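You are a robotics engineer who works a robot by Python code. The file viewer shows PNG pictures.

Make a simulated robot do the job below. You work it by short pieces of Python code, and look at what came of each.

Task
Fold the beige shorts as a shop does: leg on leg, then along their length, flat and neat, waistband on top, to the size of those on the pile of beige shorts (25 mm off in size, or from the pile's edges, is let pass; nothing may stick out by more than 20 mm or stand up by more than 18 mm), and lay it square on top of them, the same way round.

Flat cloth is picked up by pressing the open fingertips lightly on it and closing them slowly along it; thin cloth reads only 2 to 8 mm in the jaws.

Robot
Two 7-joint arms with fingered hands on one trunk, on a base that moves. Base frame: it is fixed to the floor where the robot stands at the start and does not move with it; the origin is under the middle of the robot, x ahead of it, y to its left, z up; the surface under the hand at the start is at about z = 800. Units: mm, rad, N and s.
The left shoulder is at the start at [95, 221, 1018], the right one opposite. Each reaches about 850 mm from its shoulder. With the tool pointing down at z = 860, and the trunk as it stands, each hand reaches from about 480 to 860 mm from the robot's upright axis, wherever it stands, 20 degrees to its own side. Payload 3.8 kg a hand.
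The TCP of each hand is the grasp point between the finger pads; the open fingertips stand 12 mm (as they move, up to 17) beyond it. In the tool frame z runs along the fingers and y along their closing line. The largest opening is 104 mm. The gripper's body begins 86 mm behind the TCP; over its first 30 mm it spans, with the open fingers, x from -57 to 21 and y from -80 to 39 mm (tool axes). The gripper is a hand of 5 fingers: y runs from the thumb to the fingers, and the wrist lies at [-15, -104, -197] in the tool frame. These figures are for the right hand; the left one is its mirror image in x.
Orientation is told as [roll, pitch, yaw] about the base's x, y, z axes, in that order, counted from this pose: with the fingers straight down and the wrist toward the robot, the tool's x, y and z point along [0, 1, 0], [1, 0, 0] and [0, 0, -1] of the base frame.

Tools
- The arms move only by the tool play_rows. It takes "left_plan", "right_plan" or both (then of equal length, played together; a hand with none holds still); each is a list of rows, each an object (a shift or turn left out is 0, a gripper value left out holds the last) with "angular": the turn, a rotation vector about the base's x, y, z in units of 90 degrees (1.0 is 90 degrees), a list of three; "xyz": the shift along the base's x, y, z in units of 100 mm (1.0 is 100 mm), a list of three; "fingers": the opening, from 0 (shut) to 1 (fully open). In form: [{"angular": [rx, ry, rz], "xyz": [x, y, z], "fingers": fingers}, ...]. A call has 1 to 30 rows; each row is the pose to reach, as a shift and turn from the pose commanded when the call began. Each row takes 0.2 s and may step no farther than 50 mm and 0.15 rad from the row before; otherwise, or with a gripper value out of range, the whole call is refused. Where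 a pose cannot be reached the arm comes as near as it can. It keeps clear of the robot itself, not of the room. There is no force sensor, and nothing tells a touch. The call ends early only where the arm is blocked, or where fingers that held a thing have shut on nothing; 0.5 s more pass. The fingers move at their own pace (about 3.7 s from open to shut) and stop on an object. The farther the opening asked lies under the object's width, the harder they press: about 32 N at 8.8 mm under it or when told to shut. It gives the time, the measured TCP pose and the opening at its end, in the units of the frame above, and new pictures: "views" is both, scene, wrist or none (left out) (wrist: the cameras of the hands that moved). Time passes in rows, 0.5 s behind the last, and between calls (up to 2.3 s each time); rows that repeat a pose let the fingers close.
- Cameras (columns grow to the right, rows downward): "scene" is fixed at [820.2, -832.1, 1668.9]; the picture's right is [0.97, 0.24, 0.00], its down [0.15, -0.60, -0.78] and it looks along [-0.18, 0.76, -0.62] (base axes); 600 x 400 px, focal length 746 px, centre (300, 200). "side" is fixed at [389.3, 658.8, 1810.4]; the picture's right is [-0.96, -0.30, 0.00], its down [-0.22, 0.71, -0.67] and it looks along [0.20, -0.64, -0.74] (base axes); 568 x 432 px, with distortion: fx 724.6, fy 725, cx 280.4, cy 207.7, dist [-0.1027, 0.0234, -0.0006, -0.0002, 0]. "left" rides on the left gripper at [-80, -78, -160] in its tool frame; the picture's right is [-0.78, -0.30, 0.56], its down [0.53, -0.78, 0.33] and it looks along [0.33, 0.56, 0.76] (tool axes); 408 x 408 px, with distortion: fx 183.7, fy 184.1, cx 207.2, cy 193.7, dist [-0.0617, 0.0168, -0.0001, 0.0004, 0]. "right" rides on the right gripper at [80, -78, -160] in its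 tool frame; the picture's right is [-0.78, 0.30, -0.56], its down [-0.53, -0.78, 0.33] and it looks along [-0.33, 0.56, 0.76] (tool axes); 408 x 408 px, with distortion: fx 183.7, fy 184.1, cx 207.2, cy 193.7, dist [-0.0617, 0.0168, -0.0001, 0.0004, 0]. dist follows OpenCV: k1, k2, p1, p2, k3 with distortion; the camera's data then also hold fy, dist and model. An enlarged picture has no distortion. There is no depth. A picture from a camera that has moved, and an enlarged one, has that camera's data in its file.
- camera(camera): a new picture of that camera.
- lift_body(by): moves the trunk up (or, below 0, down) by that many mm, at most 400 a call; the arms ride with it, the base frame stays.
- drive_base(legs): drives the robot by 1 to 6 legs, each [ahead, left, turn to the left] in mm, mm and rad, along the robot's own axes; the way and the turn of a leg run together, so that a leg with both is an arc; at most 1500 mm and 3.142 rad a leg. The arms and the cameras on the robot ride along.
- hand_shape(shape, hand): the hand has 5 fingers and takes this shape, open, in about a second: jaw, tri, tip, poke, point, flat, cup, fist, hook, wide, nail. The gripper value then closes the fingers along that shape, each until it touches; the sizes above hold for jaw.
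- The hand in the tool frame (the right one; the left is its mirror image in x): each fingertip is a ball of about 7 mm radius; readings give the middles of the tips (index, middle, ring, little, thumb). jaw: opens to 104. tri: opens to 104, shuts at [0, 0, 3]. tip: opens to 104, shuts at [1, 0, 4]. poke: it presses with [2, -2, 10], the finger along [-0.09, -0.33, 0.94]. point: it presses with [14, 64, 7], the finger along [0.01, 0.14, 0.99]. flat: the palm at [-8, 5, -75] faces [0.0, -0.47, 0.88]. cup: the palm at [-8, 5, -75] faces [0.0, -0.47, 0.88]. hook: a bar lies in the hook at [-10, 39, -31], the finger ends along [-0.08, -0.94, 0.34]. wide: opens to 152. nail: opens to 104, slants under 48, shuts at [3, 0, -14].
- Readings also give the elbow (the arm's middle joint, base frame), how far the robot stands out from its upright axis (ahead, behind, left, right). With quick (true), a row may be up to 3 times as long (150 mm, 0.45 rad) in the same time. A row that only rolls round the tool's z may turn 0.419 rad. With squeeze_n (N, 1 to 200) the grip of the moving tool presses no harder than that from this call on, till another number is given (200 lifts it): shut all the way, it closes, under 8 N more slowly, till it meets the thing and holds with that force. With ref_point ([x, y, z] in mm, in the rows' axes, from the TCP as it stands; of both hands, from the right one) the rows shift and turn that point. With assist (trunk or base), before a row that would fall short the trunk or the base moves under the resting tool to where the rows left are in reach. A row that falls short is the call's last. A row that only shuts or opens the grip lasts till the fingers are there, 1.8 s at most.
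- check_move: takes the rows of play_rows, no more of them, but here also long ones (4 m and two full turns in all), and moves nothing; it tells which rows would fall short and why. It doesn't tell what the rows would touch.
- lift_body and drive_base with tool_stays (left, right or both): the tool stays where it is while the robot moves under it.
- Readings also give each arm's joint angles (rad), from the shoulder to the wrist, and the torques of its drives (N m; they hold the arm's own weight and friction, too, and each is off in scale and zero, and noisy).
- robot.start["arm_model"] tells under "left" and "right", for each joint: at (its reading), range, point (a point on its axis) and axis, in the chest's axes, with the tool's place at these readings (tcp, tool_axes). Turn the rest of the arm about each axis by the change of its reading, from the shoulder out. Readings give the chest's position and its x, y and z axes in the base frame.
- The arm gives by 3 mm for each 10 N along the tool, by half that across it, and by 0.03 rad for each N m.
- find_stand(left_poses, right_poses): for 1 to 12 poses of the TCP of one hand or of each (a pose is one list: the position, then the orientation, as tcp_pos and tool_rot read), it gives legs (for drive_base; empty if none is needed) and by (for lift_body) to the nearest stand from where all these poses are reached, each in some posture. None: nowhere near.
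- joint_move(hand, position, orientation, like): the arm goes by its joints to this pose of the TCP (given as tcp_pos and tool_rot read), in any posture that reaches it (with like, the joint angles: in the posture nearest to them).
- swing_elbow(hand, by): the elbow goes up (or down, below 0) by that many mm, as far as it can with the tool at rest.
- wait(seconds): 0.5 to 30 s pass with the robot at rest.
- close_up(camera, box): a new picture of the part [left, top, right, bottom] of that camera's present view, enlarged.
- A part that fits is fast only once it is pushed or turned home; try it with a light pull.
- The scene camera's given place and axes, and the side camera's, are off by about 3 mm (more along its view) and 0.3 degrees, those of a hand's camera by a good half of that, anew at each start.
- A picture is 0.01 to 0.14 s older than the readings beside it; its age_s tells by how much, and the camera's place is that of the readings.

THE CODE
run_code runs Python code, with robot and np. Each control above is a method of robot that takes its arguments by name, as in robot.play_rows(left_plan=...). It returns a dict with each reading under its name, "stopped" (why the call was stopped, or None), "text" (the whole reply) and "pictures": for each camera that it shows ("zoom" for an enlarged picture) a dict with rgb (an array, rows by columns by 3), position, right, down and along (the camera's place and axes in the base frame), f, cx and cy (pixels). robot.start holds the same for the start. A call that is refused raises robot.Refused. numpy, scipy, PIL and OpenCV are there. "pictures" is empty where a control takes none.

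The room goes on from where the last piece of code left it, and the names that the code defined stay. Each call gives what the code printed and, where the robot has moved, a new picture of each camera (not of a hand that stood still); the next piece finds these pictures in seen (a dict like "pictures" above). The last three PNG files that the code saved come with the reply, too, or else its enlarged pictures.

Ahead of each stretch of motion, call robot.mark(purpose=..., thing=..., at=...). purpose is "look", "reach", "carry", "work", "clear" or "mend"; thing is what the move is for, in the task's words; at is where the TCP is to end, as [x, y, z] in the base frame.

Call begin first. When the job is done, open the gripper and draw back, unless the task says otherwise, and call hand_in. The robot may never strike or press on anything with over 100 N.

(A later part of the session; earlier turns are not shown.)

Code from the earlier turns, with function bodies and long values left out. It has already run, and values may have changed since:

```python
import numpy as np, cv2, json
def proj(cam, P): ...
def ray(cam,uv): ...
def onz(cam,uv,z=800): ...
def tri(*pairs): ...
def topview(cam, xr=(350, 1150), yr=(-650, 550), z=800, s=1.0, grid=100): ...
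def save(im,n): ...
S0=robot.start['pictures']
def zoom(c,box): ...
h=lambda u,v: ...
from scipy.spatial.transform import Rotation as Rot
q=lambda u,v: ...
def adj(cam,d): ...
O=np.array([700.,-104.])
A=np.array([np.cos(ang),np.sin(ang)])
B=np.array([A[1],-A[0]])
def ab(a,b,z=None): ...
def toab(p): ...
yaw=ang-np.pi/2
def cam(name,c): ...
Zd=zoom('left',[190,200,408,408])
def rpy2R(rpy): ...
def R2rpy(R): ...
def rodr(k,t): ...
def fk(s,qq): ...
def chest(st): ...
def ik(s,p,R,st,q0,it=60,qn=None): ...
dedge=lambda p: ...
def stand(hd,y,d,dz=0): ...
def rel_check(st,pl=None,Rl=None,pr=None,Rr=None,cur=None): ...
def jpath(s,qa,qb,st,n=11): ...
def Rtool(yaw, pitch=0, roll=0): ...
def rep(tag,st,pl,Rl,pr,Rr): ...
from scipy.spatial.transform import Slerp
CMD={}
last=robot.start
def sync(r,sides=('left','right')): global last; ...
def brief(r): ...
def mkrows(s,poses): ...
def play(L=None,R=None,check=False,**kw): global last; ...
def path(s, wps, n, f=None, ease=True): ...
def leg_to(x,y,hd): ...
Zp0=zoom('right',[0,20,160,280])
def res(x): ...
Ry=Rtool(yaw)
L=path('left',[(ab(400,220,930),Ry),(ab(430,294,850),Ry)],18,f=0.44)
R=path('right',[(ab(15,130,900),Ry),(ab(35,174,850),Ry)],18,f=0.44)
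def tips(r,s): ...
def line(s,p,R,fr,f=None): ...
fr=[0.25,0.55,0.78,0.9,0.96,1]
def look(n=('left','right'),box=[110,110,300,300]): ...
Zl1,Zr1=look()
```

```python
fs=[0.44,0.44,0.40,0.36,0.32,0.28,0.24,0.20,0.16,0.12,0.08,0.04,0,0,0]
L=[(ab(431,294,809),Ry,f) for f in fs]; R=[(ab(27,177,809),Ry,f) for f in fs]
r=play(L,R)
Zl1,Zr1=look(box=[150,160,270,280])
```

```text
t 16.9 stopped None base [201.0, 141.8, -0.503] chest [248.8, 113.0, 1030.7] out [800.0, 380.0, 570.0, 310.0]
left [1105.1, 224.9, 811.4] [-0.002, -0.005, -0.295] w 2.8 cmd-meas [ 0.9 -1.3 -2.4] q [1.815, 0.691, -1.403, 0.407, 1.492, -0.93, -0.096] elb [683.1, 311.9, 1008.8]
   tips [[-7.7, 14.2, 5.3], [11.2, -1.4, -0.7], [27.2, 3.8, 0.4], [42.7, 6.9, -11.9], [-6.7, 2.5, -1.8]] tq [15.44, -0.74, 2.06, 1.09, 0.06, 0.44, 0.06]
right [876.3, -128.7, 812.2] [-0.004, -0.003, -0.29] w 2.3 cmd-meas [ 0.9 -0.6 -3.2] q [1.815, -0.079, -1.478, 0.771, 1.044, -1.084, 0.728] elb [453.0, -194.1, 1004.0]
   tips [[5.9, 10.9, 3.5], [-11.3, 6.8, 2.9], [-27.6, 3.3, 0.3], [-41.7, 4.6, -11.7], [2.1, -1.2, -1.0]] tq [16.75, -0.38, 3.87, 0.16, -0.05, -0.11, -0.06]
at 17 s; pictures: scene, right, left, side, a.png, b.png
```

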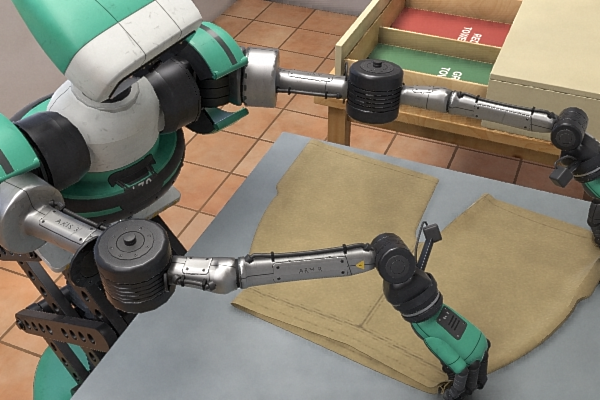

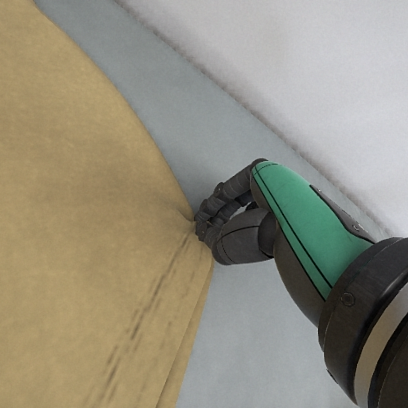

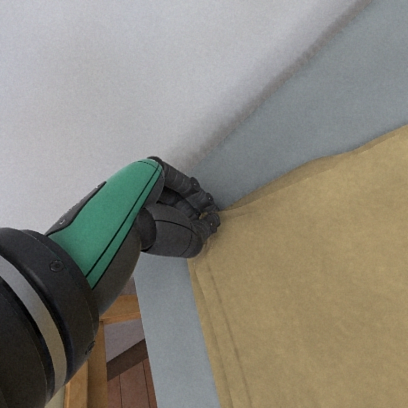

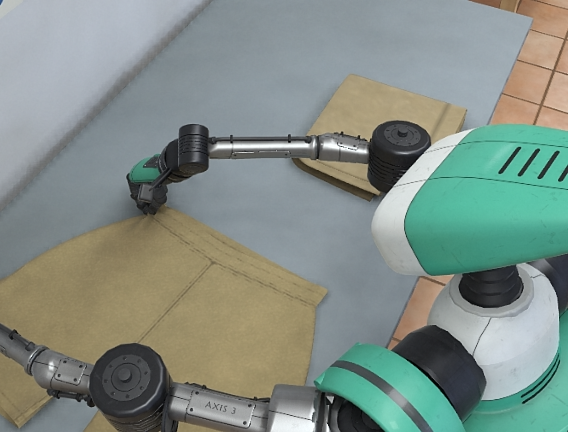

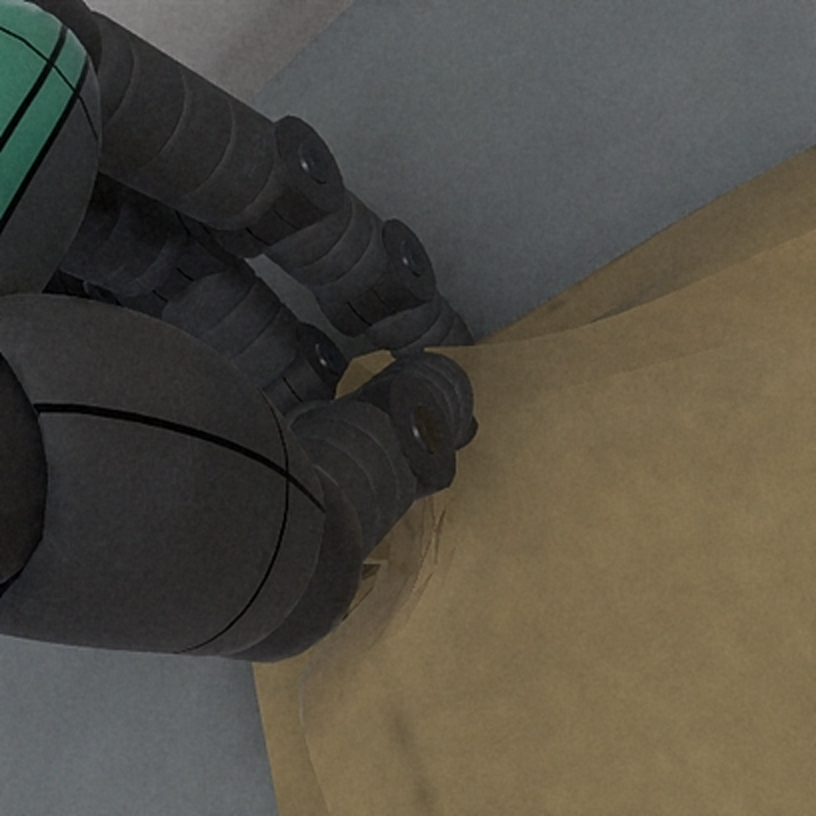

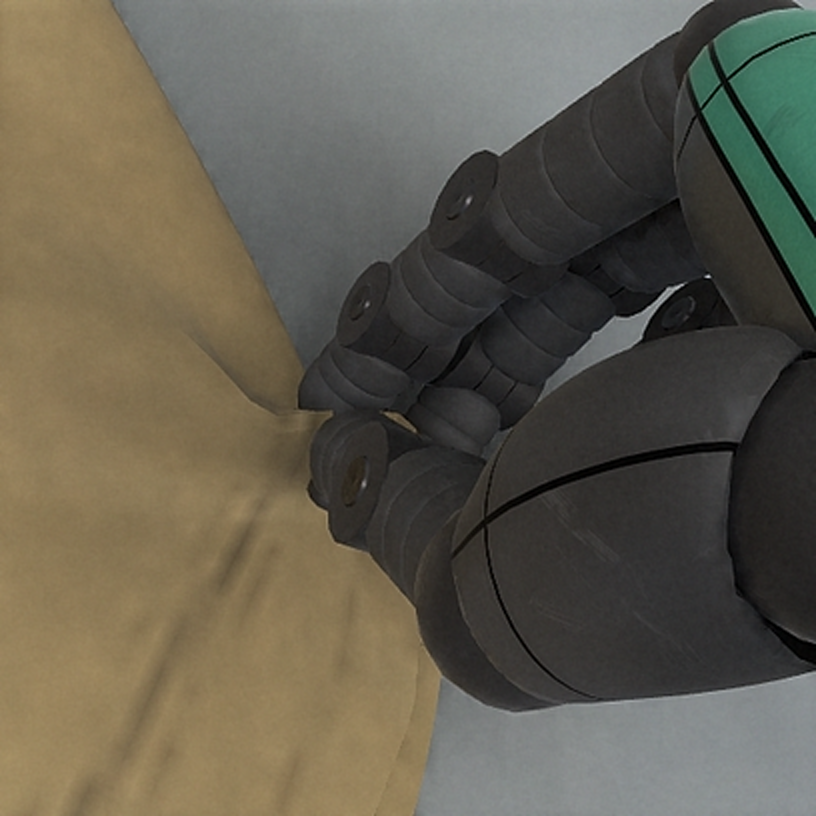

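```python
def abview(c,z=805,ar=(-60,560),br=(-380,380),s=1.3,grid=50):
    # up = +b (far), left = +a (legs)
    bs=np.arange(br[1],br[0],-1/s); as_=np.arange(ar[1],ar[0],-1/s)
    Bb,Aa=np.meshgrid(bs,as_,indexing='ij'); XY=O+Aa[...,None]*A+Bb[...,None]*B
    uv=proj(c,np.concatenate([XY,np.full(Aa.shape+(1,),z)],-1)).astype(np.float32)
    im=cv2.remap(np.ascontiguousarray(c['rgb']),uv[...,0],uv[...,1],cv2.INTER_CUBIC); ov=im.copy()
    for b in range(int(np.ceil(br[0]/grid))*grid,br[1],grid):
        r_=int((br[1]-b)*s); cv2.line(ov,(0,r_),(im.shape[1],r_),(255,0,0),1)
        for I in(im,ov):cv2.putText(I,str(b),(2,r_-2),0,0.4,(200,0,0),1)
    for a in range(int(np.ceil(ar[0]/grid))*grid,ar[1],grid):
        c_=int((ar[1]-a)*s); cv2.line(ov,(c_,0),(c_,im.shape[0]),(0,0,255),1)
        for I in(im,ov):cv2.putText(I,str(a),(c_+2,12),0,0.4,(0,0,200),1)
    return cv2.addWeighted(im,0.75,ov,0.25,0)
sc=cam('scene',seen['scene'])
save(np.hstack([abview(cam('scene',S0['scene'])),abview(sc)]),'a.png')
save(np.hstack([abview(seen['left']),abview(seen['right'])]),'b.png')
```

```text
at 17 s; pictures: a.png, b.png
```

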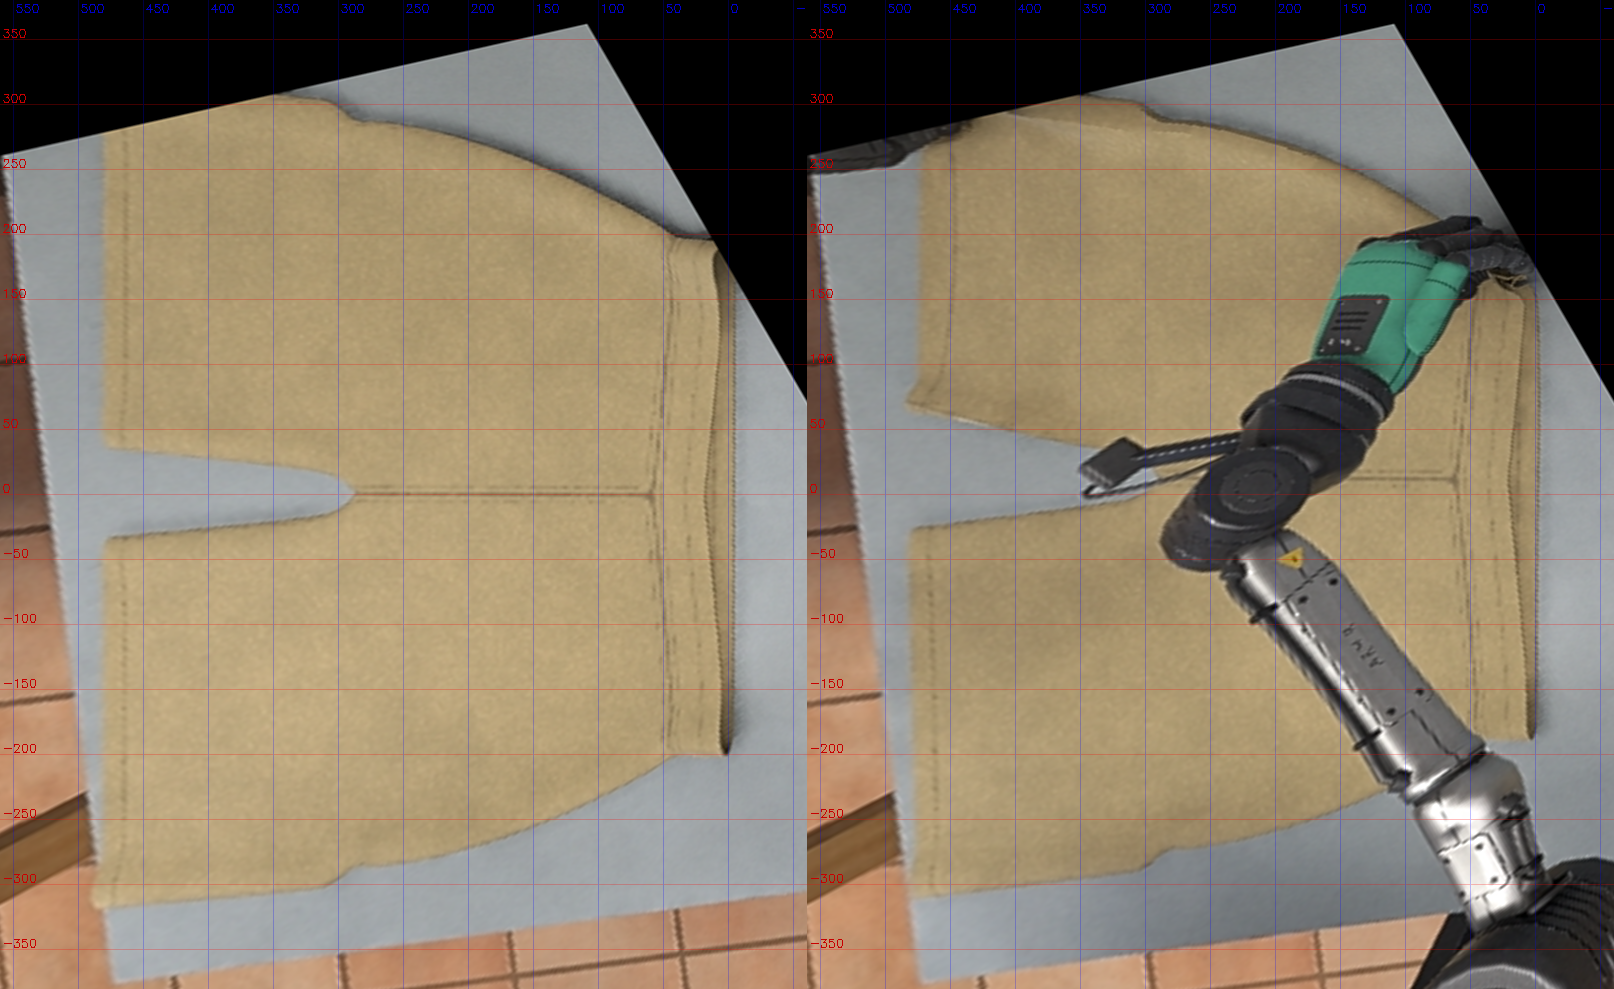

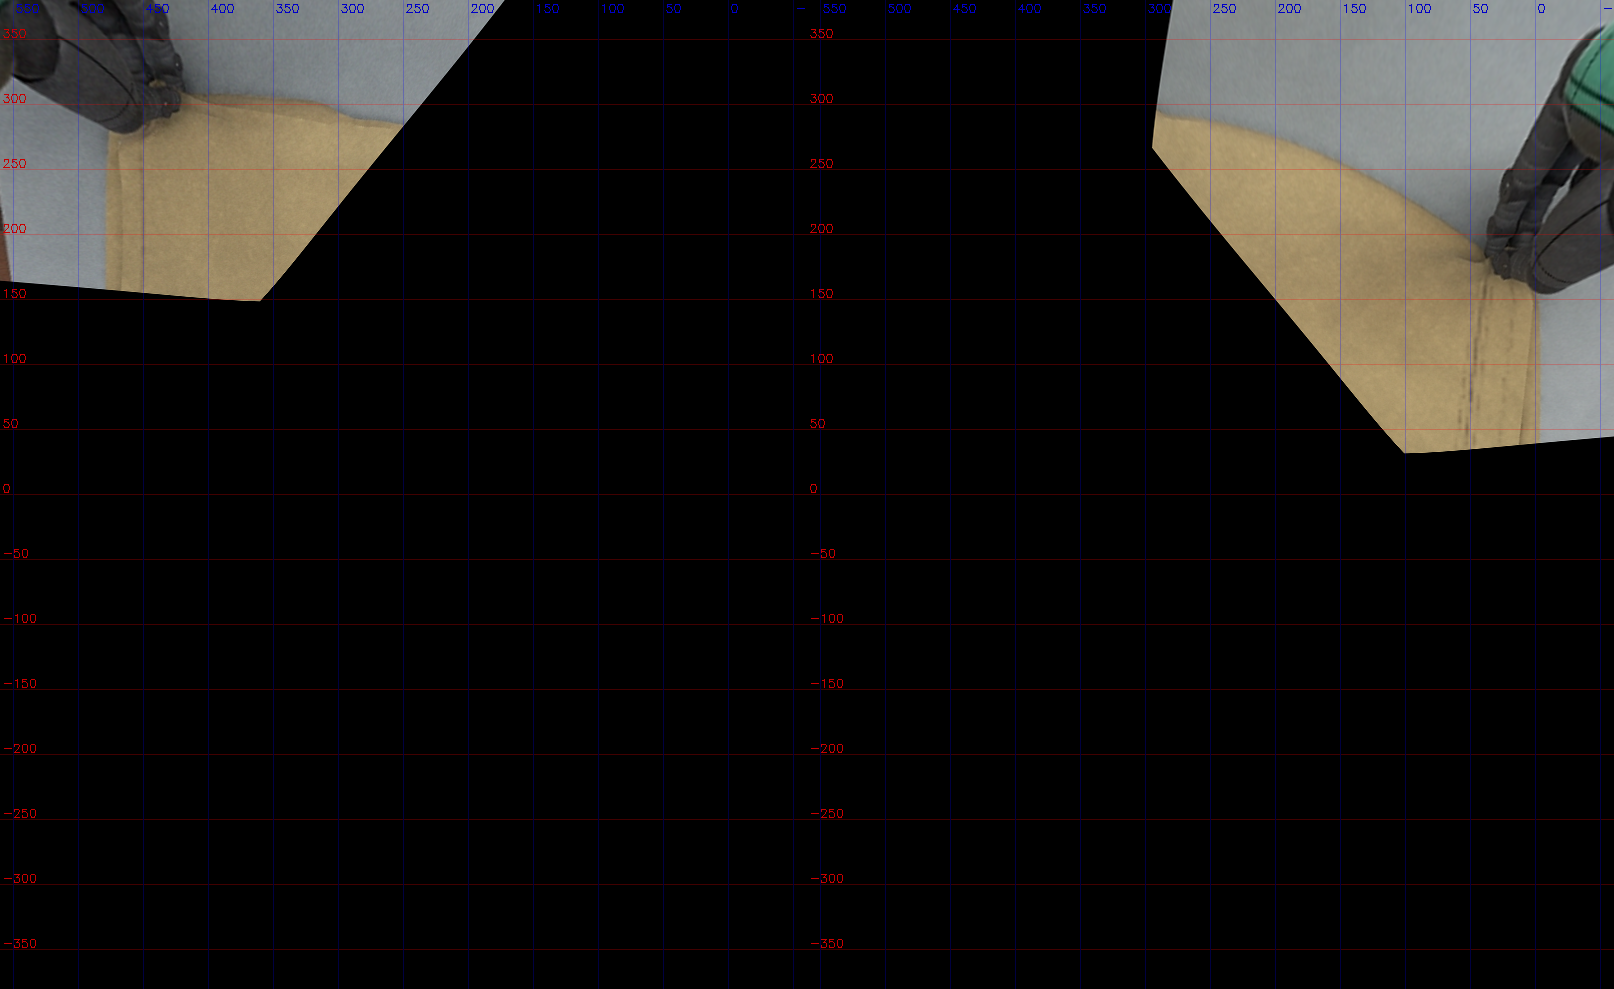

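```python
print('leg',onz(cam('left',Zd),q(392,350),0),onz(cam('left',Zd),q(380,312),0), 'wheel',onz(cam('left',Zd),q(650,665),120),onz(cam('left',Zd),q(725,555),120))
S2=(201-200*B[0],141.8-200*B[1],-0.503,0)
for pt in (0,0.3,0.5): rep(pt,S2,ab(431,-262,822),Rtool(yaw,pt),ab(27,-160,822),Rtool(yaw,pt))
L=path('left',[(ab(430,272,860),Ry),(ab(428,200,965),Rtool(yaw,0.1)),(ab(427,111,1036),Rtool(yaw,0.2))],14,f=0)
R=path('right',[(ab(28,166,838),Ry),(ab(29,138,895),Rtool(yaw,0.1)),(ab(30,105,934),Rtool(yaw,0.2))],14,f=0)
print([round(np.linalg.norm(l[0]-r_[0])) for l,r_ in zip(L,R)])
robot.mark(purpose='work',thing='beige shorts: fold the far leg onto the near leg',at=[float(v) for v in ab(431,-258,822)])
r=play(L,R)
```

```text
leg [496.71 399.67   0.  ] [544.94 390.88   0.  ] wheel [154.45 286.01 120.  ] [215.61 174.82 120.  ]
0 [ 10. 200. -29.   0.] d 417 | L 0 [ 1.53  2.11 -1.32  2.37  1.28 -0.86  0.65] [ 226.  635. 1067.] | R 0 [ 1.81  0.33 -1.5   1.65  0.93 -1.35  1.16] [ 205. -235. 1003.]
0.3 [ 10. 200. -29.   0.] d 417 | L 6 [ 1.47  2.28 -1.47  2.48  0.79 -0.47  0.98] [ 181.  632. 1087.] | R 0 [ 1.63  0.4  -1.44  1.87  0.46 -1.36  1.29] [ 183. -248.  952.]
0.5 [ 10. 200. -29.   0.] d 417 | L 16 [ 1.58  2.33 -1.71  2.48  0.1  -0.3   1.47] [ 159.  634. 1066.] | R 0 [ 1.41  0.42 -1.34  1.96  0.1  -1.36  1.27] [ 163. -242.  898.]
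[420, 418, 417, 415, 414, 412, 411, 410, 409, 409, 409, 409, 410, 410]
t 20.3 stopped None base [201.0, 141.7, -0.503] chest [250.3, 112.7, 1029.4] out [690.0, 380.0, 570.0, 320.0]
left [928.8, 273.4, 1035.5] [0.0, -0.199, -0.293] w 0.0 cmd-meas [ 0.9 -0.7  0.5] q [2.238, 1.461, -1.4, 1.714, 1.316, -1.328, 0.45] elb [579.0, 511.0, 1044.0]
   tips [[-7.1, 14.4, 5.4], [11.2, -2.2, -1.5], [27.3, 0.6, 0.1], [43.0, 3.2, -11.7], [-5.9, 3.8, -0.8]] tq [9.15, -5.5, 6.95, -0.81, -0.38, 0.74, 0.01]
right [808.5, -104.6, 934.6] [0.004, -0.195, -0.29] w 0.0 cmd-meas [ 0.7 -1.  -0.6] q [2.005, 0.237, -1.47, 1.461, 0.956, -1.274, 1.082] elb [408.1, -274.1, 1057.9]
   tips [[7.2, 8.7, 5.2], [-11.8, 4.3, 3.5], [-26.9, 0.3, 0.2], [-44.0, 2.0, -12.8], [1.9, -0.5, -0.3]] tq [17.98, 0.66, 7.76, -1.44, -0.73, 0.32, -0.02]
at 20 s; pictures: scene, right, left, side
```

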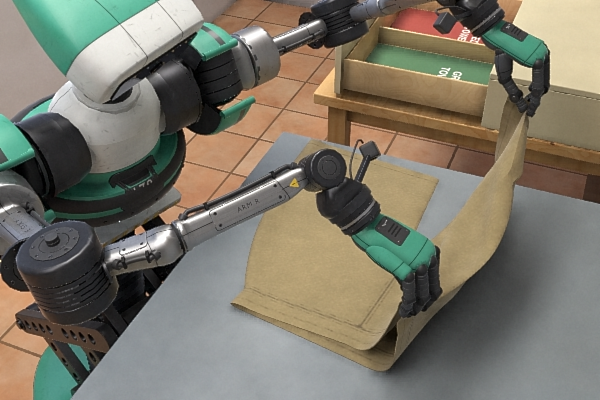

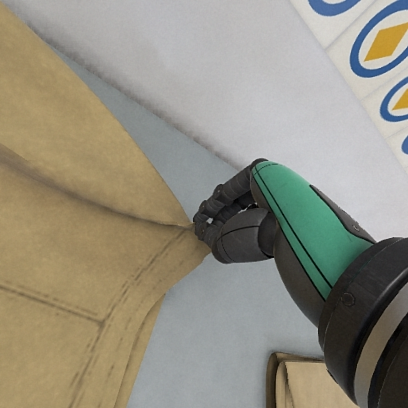

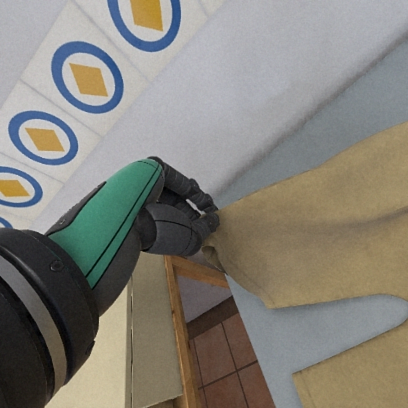

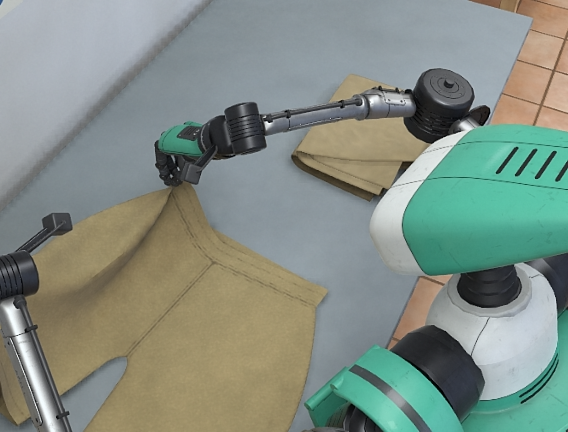

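```python
def rigid_base(pl_new,pr_new):
    pl=np.array(last['left_tcp_pos'][:2]);pr=np.array(last['right_tcp_pos'][:2])
    d0=pl-pr;d1=np.asarray(pl_new)[:2]-np.asarray(pr_new)[:2]
    th=np.arctan2(d0[0]*d1[1]-d0[1]*d1[0],d0@d1); Rz=rodr([0,0,1],th)[:2,:2]
    x,y,hd=last['robot x, y, heading']
    b=Rz@(np.array([x,y])-(pl+pr)/2)+(np.asarray(pl_new)[:2]+np.asarray(pr_new)[:2])/2
    return (b[0],b[1],hd+th,0)
S2=rigid_base(ab(427,-120),ab(30,-86)); print(S2)
for pt in (0,0.3,0.5): rep(pt,S2,ab(431,-262,822),Rtool(yaw,pt),ab(27,-160,822),Rtool(yaw,pt))
r=robot.drive_base(legs=[leg_to(*S2[:3])]); sync(r); brief(r)
print(toab(r['left_tcp_pos']),toab(r['right_tcp_pos']))
```

```text
(np.float64(-2.5918432789464987), np.float64(134.65204947077729), np.float64(-0.40266316774094807), 0)
0 [ -3. 135. -23.   0.] d 418 | L 0 [ 1.51  2.03 -1.3   2.21  1.41 -0.82  0.43] [ 194.  590. 1062.] | R 0 [ 1.86  0.29 -1.55  1.67  0.94 -1.4   1.32] [ 242. -271. 1014.]
0.3 [ -3. 135. -23.   0.] d 418 | L 0 [ 1.45  2.2  -1.44  2.35  0.98 -0.38  0.74] [ 148.  586. 1083.] | R 0 [ 1.69  0.35 -1.51  1.87  0.47 -1.47  1.43] [ 228. -282.  967.]
0.5 [ -3. 135. -23.   0.] d 418 | L 0 [ 1.62  2.26 -1.69  2.39  0.28 -0.25  1.26] [ 121.  587. 1057.] | R 0 [ 1.43  0.35 -1.39  1.95  0.06 -1.51  1.36] [ 208. -275.  901.]
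t 23.7 stopped None base [1.4, 130.6, -0.41] chest [51.5, 109.5, 1029.1] out [690.0, 370.0, 570.0, 340.0]
left [710.7, 336.3, 1035.2] [0.0, -0.196, -0.194] w 0.0 cmd-meas [0. 0. 0.] q [2.238, 1.457, -1.398, 1.712, 1.316, -1.33, 0.449] elb [339.1, 538.0, 1044.0]
   tips [[-7.1, 14.4, 5.4], [11.2, -2.2, -1.5], [27.3, 0.6, 0.1], [43.0, 3.2, -11.7], [-5.9, 3.8, -0.8]] tq [9.24, -4.87, 7.14, -0.76, -0.46, 0.75, 0.05]
right [628.7, -51.8, 933.9] [0.0, -0.204, -0.191] w 0.0 cmd-meas [0. 0. 0.] q [2.005, 0.239, -1.471, 1.47, 0.944, -1.272, 1.087] elb [244.9, -260.0, 1057.0]
   tips [[7.2, 8.7, 5.2], [-11.8, 4.3, 3.5], [-26.9, 0.3, 0.2], [-44.0, 2.0, -12.8], [1.9, -0.5, -0.3]] tq [18.11, 0.77, 7.79, -0.96, -0.66, 0.31, 0.0]
[ 424.6  -117.02] [ 29.36 -83.34]
at 24 s; pictures: scene, right, left, side
```

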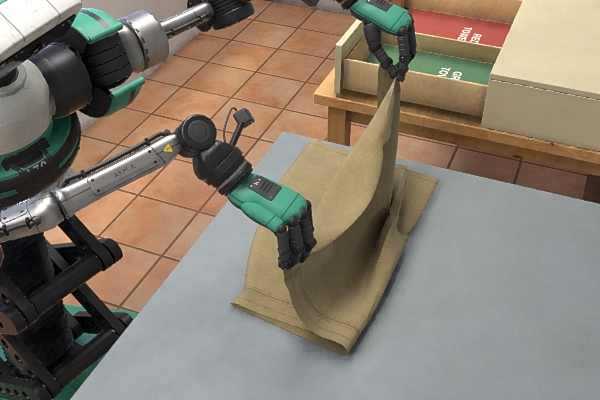

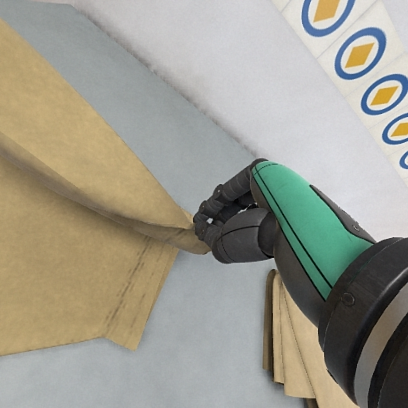

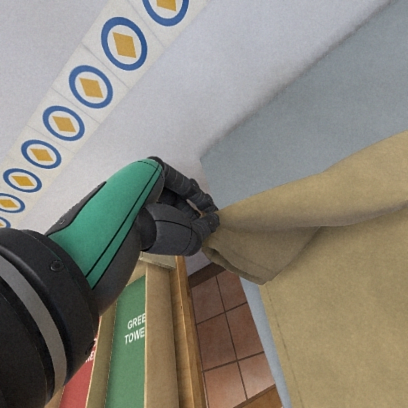

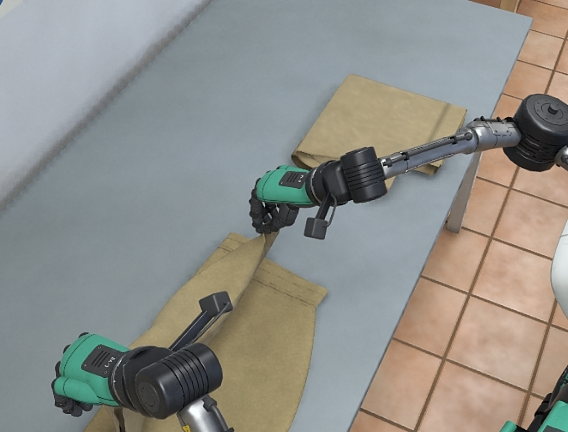

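```python
def big(c,box,name,k=2):
    Z=zoom(c,box); save(cv2.resize(Z['rgb'],None,fx=k,fy=k,interpolation=cv2.INTER_CUBIC),name); return Z
Z1=big('scene',[200,50,500,370],'a.png')
Z2=big('side',[40,190,350,432],'b.png')
Z3=big('left',[170,130,408,408],'c.png')
```

```text
at 27 s; pictures: a.png, b.png, c.png
```

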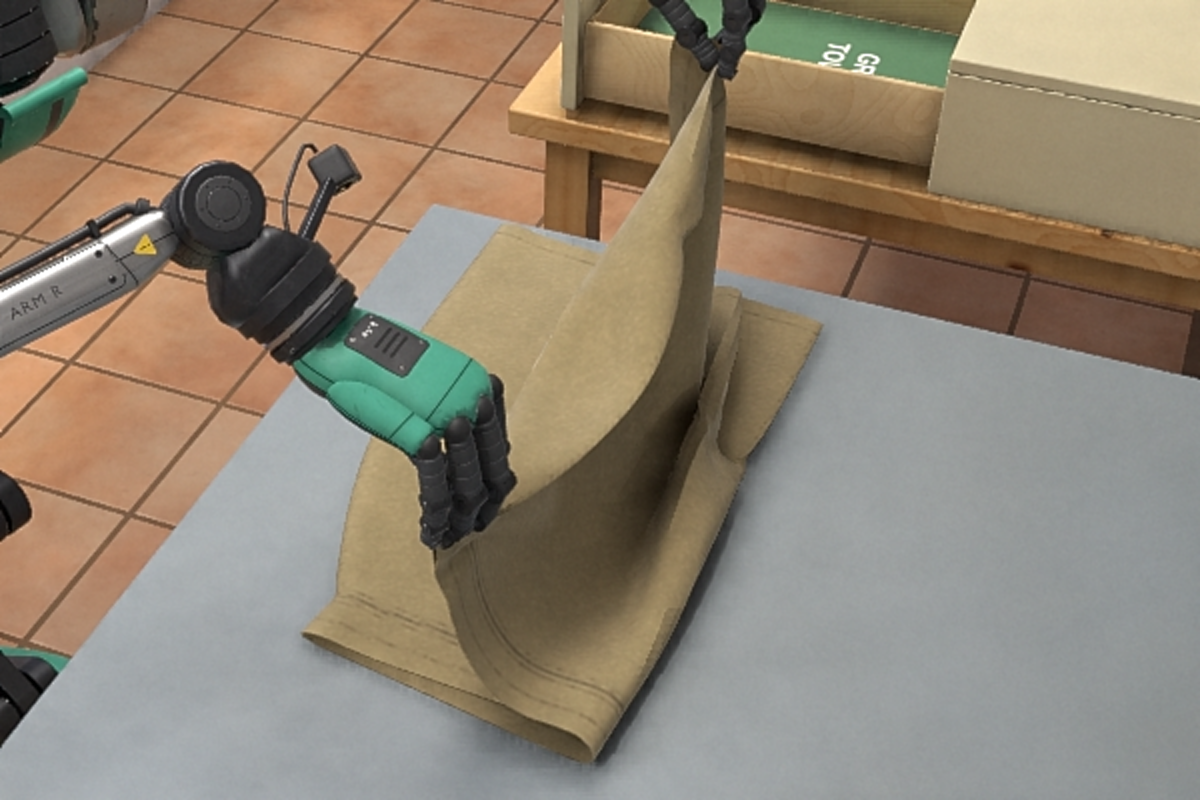

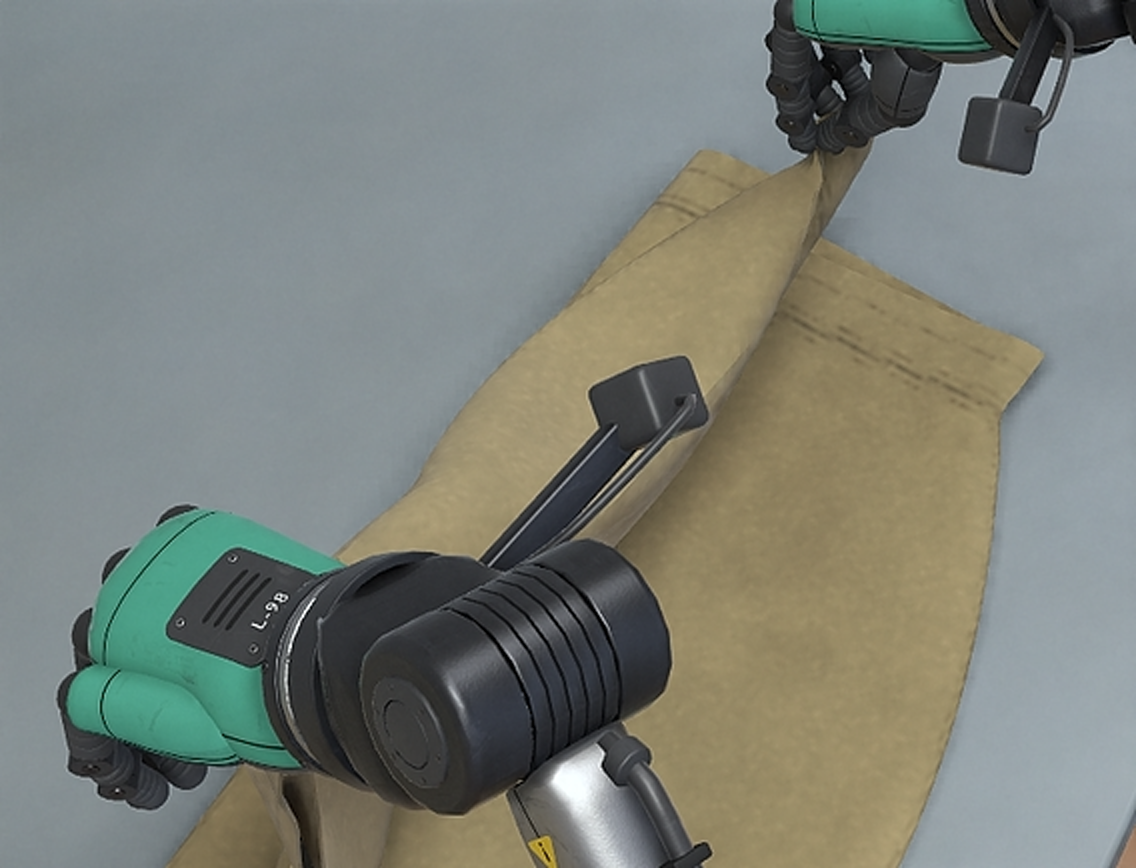

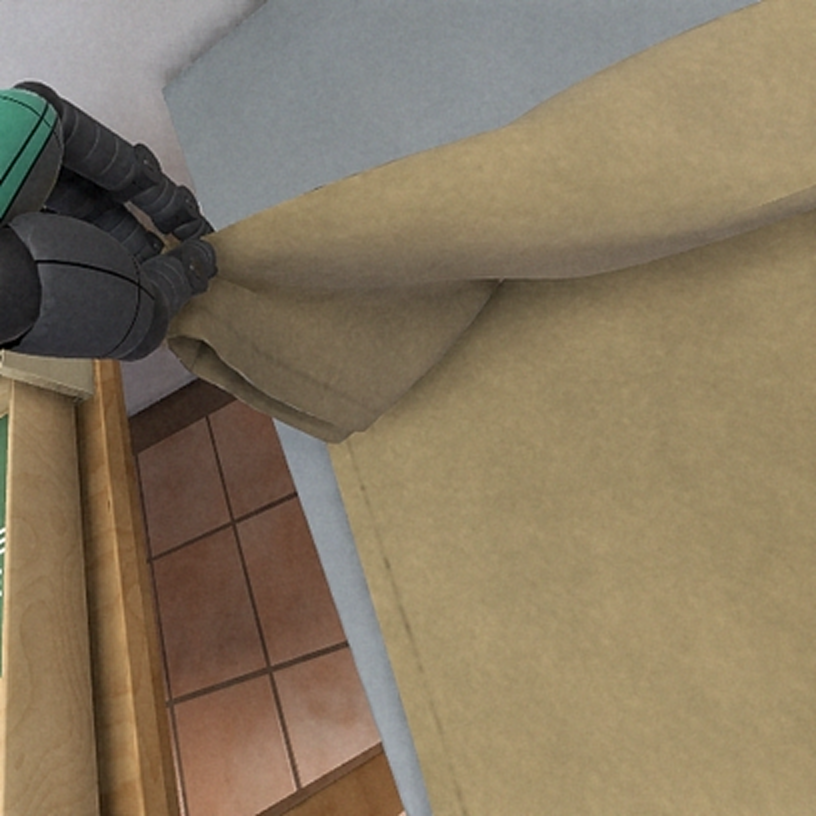

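```python
Z1c=cam('scene',Z1); Z2c=cam('side',Z2)
def abz(p): return np.r_[toab(p),p[2]].round(0)
for uv in [(722,288),(738,290)]:
    p,e=tri((Z1c,h(*uv)),(Z3,h(340,441))); print('inner corner',abz(p),e)
print('near leg inner corner',abz(onz(Z1c,h(822,325),805)),'crotch',abz(onz(Z1c,h(745,460),806)),'waist fold',abz(onz(Z1c,h(595,760),808)),'waist near',abz(onz(Z1c,h(303,633),808)),'hem outer',abz(onz(Z1c,h(500,226),806)))
p,e=tri((Z1c,h(595,760)),(Z2c,h(700,152))); print('waist fold',abz(p),e)
p,e=tri((Z1c,h(683,235)),(Z2c,h(418,482))); print('notch',abz(p),e)
```

```text
inner corner [ 479. -119.  801.] [9.062330163374815, 9.062330163375222]
inner corner [ 485. -113.  795.] [14.606579732449402, 14.606579732449227]
near leg inner corner [477. -25. 805.] crotch [298. -12. 806.] waist fold [  2.  22. 808.] waist near [   1. -185.  808.] hem outer [ 470. -308.  806.]
waist fold [ -4.  24. 816.] [0.44230781712695727, 0.44230781712699474]
notch [295. -72. 978.] [0.9875800604972879, 0.9875800604973023]
at 27 s; pictures: none, as the robot has not moved
```

```python
robot.mark(purpose='mend',thing='beige shorts: bring the hanging leg back over the centre seam',at=[float(v) for v in ab(425,-8,1044)])
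R2=Rtool(-0.22,0.2)
L=path('left',[(ab(424,-70,1044),R2),(ab(424,-6,1044),R2)],9,f=0)
R=path('right',[(ab(29,-72,938),R2),(ab(29,-55,942),R2)],9,f=0)
print([round(np.linalg.norm(l[0]-r_[0])) for l,r_ in zip(L,R)])
r=play(L,R)
Z1=big('scene',[200,30,500,370],'a.png')
Z3=big('left',[170,130,408,408],'c.png')
```

```text
[409, 409, 409, 409, 409, 409, 410, 410, 411]
t 30.4 stopped None base [1.5, 130.5, -0.41] chest [51.1, 109.5, 1029.2] out [720.0, 370.0, 540.0, 340.0]
left [815.7, 303.5, 1045.5] [0.005, -0.199, -0.222] w 0.0 cmd-meas [ 1.1  0.1 -1.5] q [2.173, 1.093, -1.374, 1.183, 1.299, -1.23, 0.262] elb [410.1, 462.9, 1070.1]
   tips [[-7.1, 14.4, 5.4], [11.2, -2.2, -1.5], [27.3, 0.6, 0.1], [43.0, 3.2, -11.7], [-5.9, 3.8, -0.8]] tq [13.93, -3.82, 6.35, 0.64, -0.29, 0.89, 0.05]
right [654.9, -60.5, 942.8] [0.0, -0.202, -0.217] w 0.0 cmd-meas [ 0.8  0.2 -0.8] q [2.009, 0.171, -1.457, 1.311, 0.956, -1.251, 1.023] elb [254.9, -242.0, 1059.0]
   tips [[7.2, 8.7, 5.2], [-11.8, 4.3, 3.5], [-26.9, 0.3, 0.2], [-44.0, 2.0, -12.8], [1.9, -0.5, -0.3]] tq [18.93, 1.29, 7.44, -0.66, -0.68, 0.42, 0.02]
at 31 s; pictures: scene, right, left, side, a.png, c.png
```

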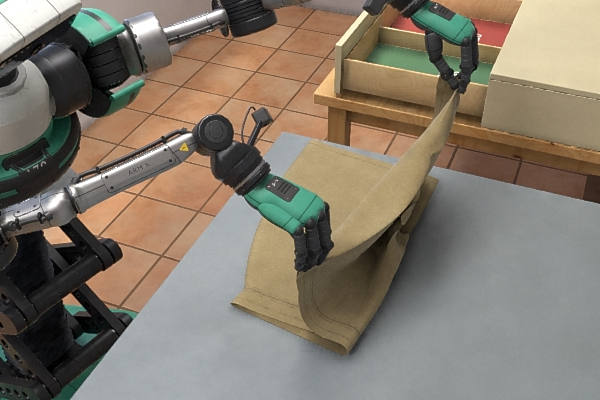

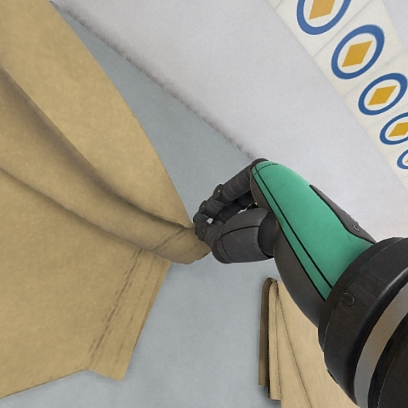

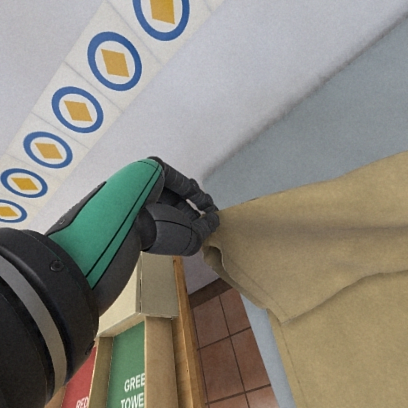

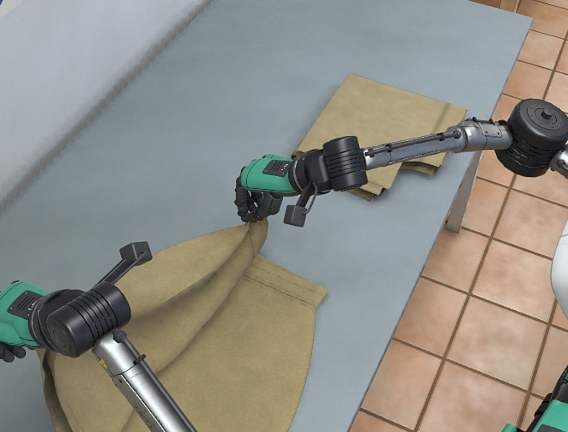

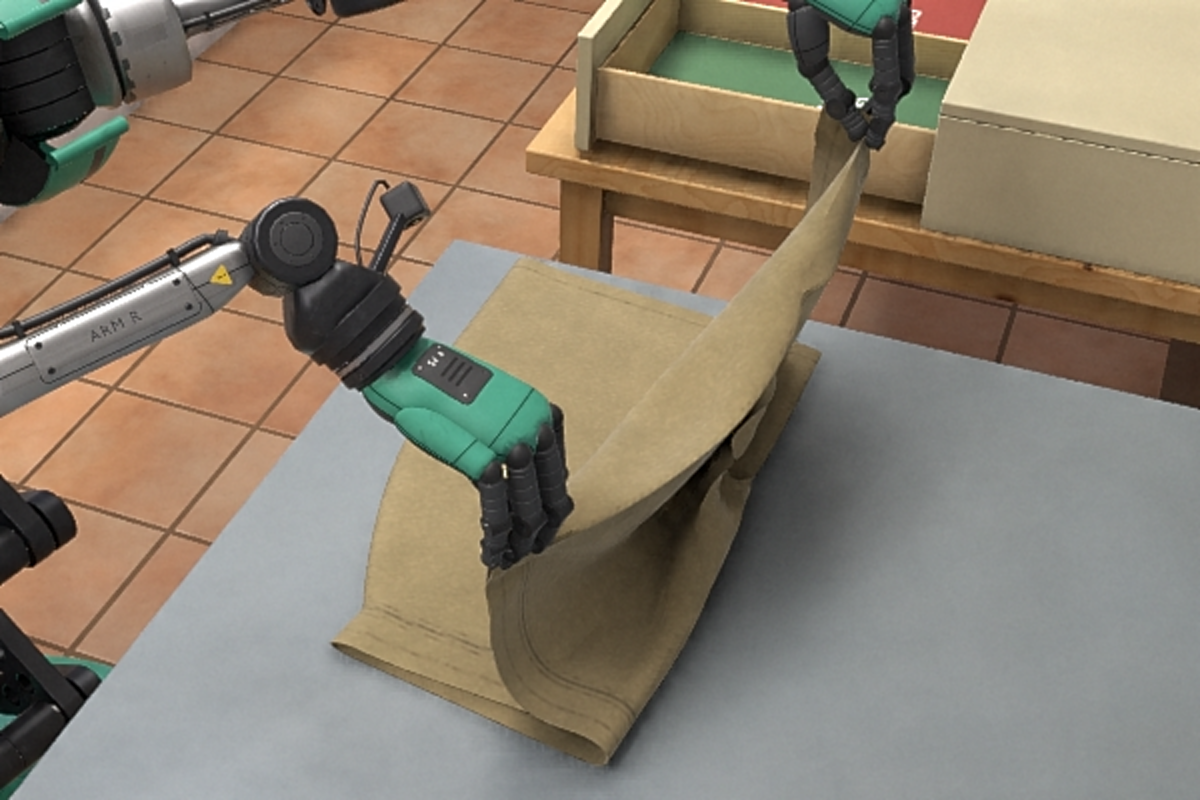

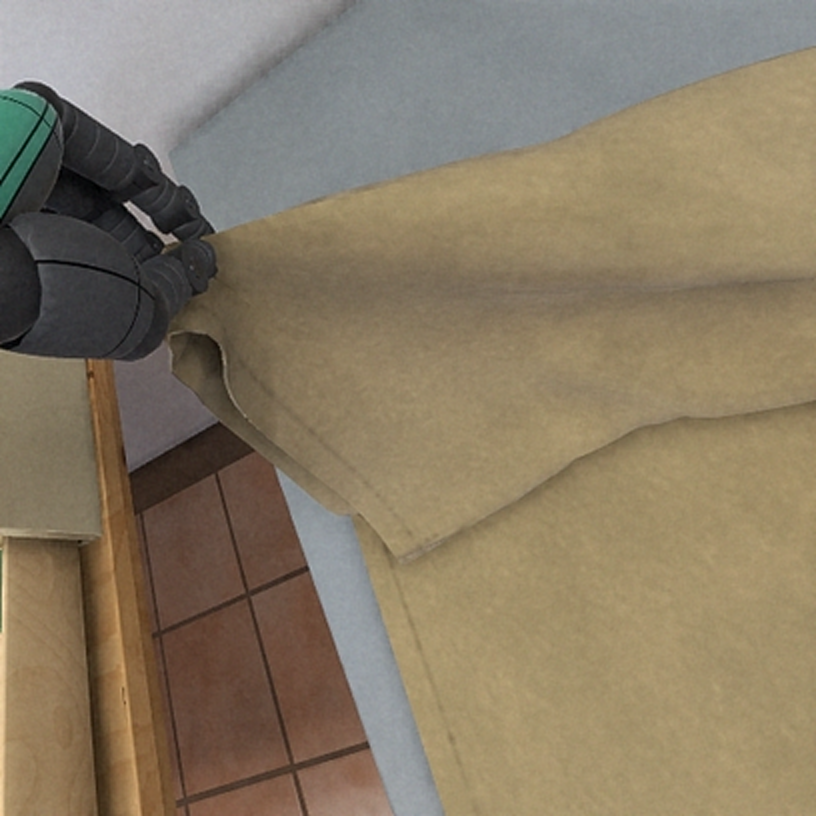

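```python
for zz in (806,815,830): print(zz,abz(onz(Z3,h(400,560),zz)),abz(onz(Z3,h(345,515),zz)),abz(onz(Z3,h(575,460),zz)),abz(onz(Z3,h(650,424),zz)),abz(onz(Z3,h(810,402),zz)))
Z2=big('side',[0,220,280,432],'b.png')
Z4=big('scene',[350,150,470,270],'a.png')
Z5=big('right',[0,50,230,300],'c.png')
print(np.linalg.norm(onz(Z3,h(400,560),808)-last['left_tcp_pos']))
```

```text
806 [460. -84. 806.] [486. -56. 806.] [348. -58. 806.] [307. -51. 806.] [246. -58. 806.]
815 [457. -85. 815.] [482. -57. 815.] [347. -59. 815.] [308. -52. 815.] [248. -60. 815.]
830 [452. -86. 830.] [476. -59. 830.] [347. -61. 830.] [309. -54. 830.] [251. -62. 830.]
252.30953286704505
at 31 s; pictures: b.png, a.png, c.png
```

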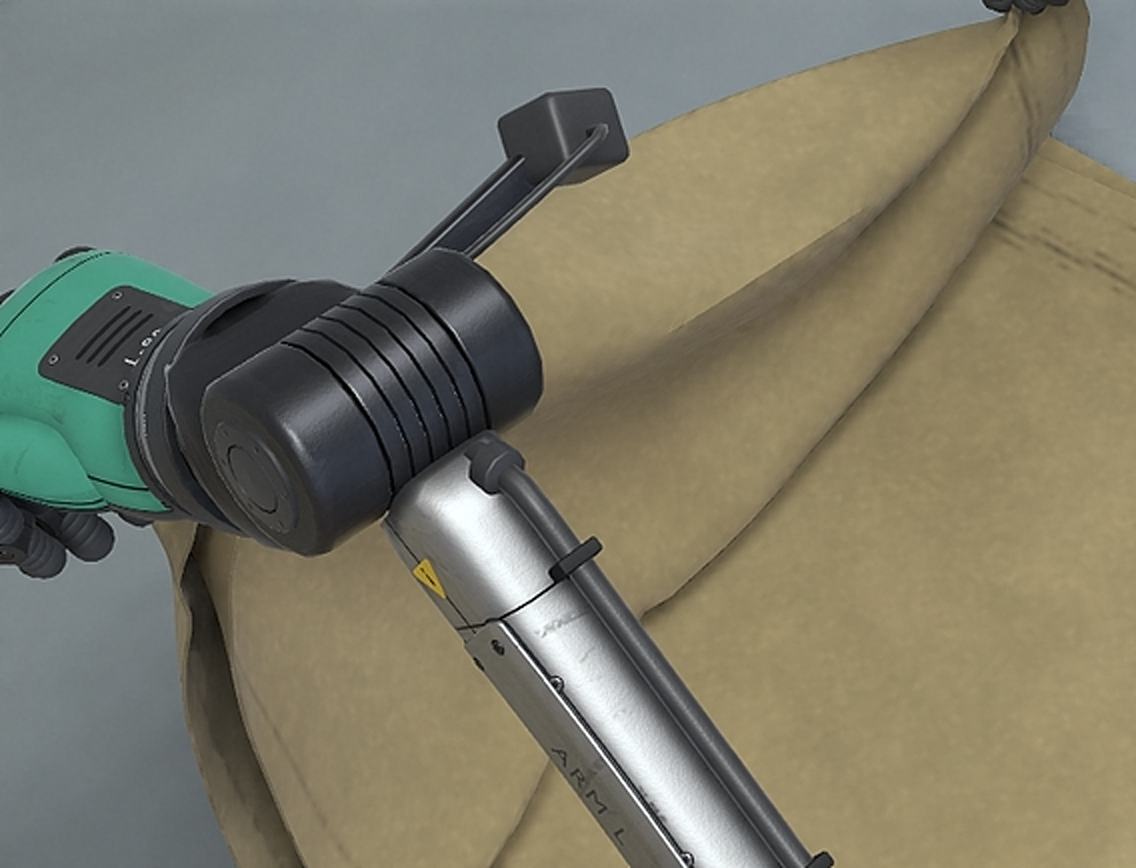

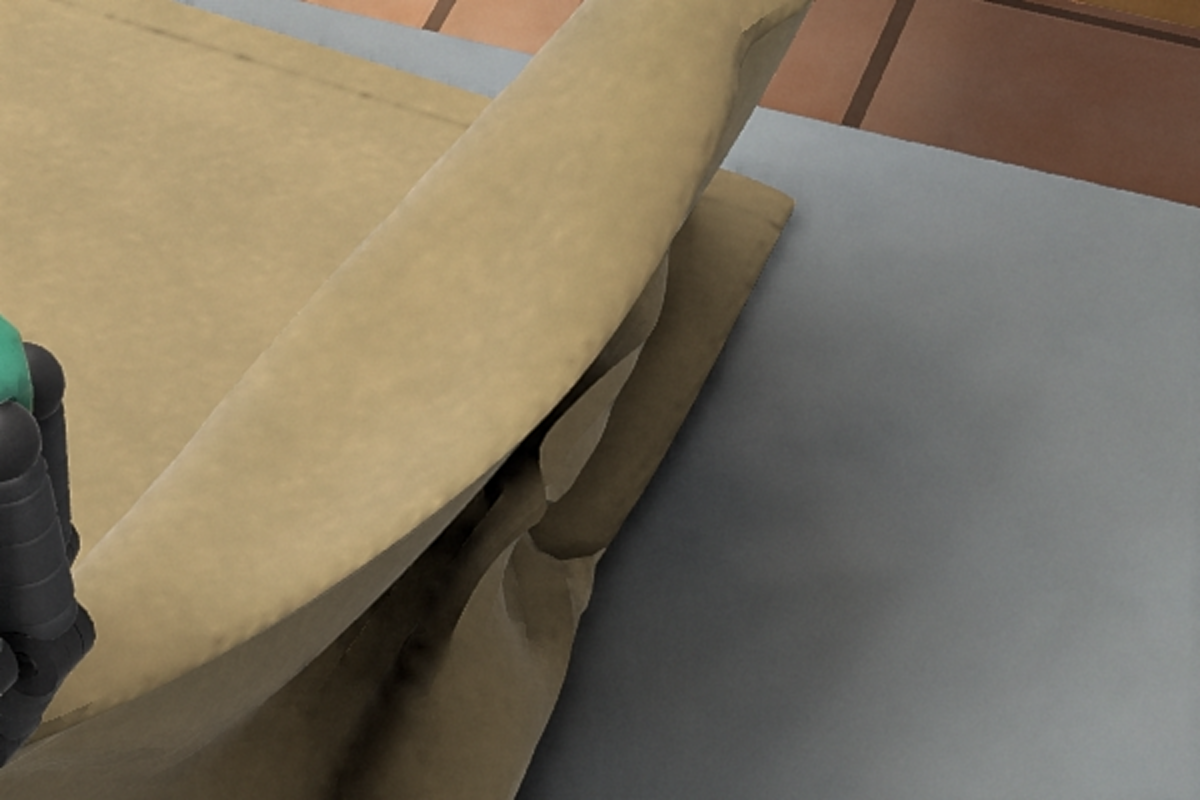

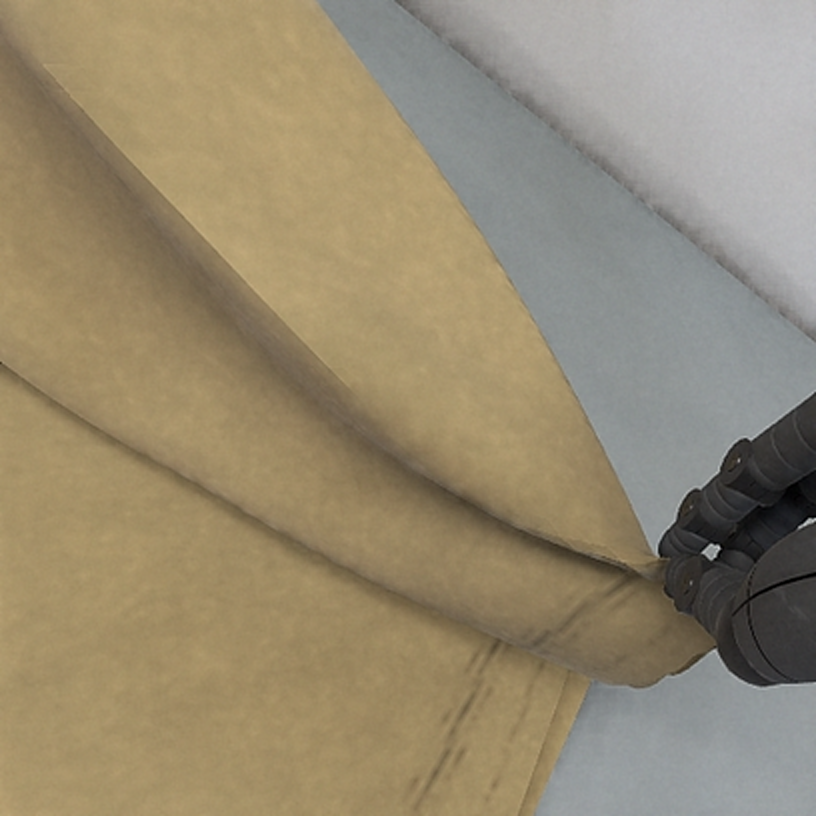

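```python
robot.mark(purpose='mend',thing='beige shorts: let the leg hang free over the centre seam',at=[float(v) for v in ab(424,0,1100)])
L=path('left',[(ab(424,0,1100),R2)],7,f=0)
R=path('right',[(ab(29,-20,980),R2)],7,f=0)
print([round(np.linalg.norm(l[0]-r_[0])) for l,r_ in zip(L,R)])
r=play(L,R)
Z1=big('scene',[200,10,520,370],'a.png')
Z3=big('left',[170,130,408,408],'c.png')
```

```text
[411, 411, 412, 412, 413, 413, 413]
t 33.0 stopped None base [1.4, 130.6, -0.41] chest [51.3, 109.4, 1028.8] out [750.0, 370.0, 540.0, 340.0]
left [822.1, 301.9, 1100.8] [0.003, -0.199, -0.22] w 0.0 cmd-meas [ 0.4  0.  -0.8] q [2.297, 0.958, -1.389, 0.972, 1.318, -1.307, 0.169] elb [419.9, 432.0, 1100.0]
   tips [[-7.1, 14.4, 5.4], [11.2, -2.2, -1.5], [27.3, 0.6, 0.1], [43.0, 3.2, -11.7], [-5.9, 3.8, -0.8]] tq [14.8, -4.75, 5.27, 1.29, -0.3, 0.87, 0.1]
right [688.0, -70.8, 980.7] [0.0, -0.201, -0.217] w 0.0 cmd-meas [ 1.2  0.3 -0.7] q [2.056, 0.054, -1.405, 1.042, 1.018, -1.223, 0.855] elb [267.1, -211.1, 1074.2]
   tips [[7.2, 8.7, 5.2], [-11.8, 4.3, 3.5], [-26.9, 0.3, 0.2], [-44.0, 2.0, -12.8], [1.9, -0.5, -0.3]] tq [19.85, 0.96, 6.49, -0.73, -0.68, 0.54, 0.0]
at 34 s; pictures: scene, right, left, side, a.png, c.png
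```

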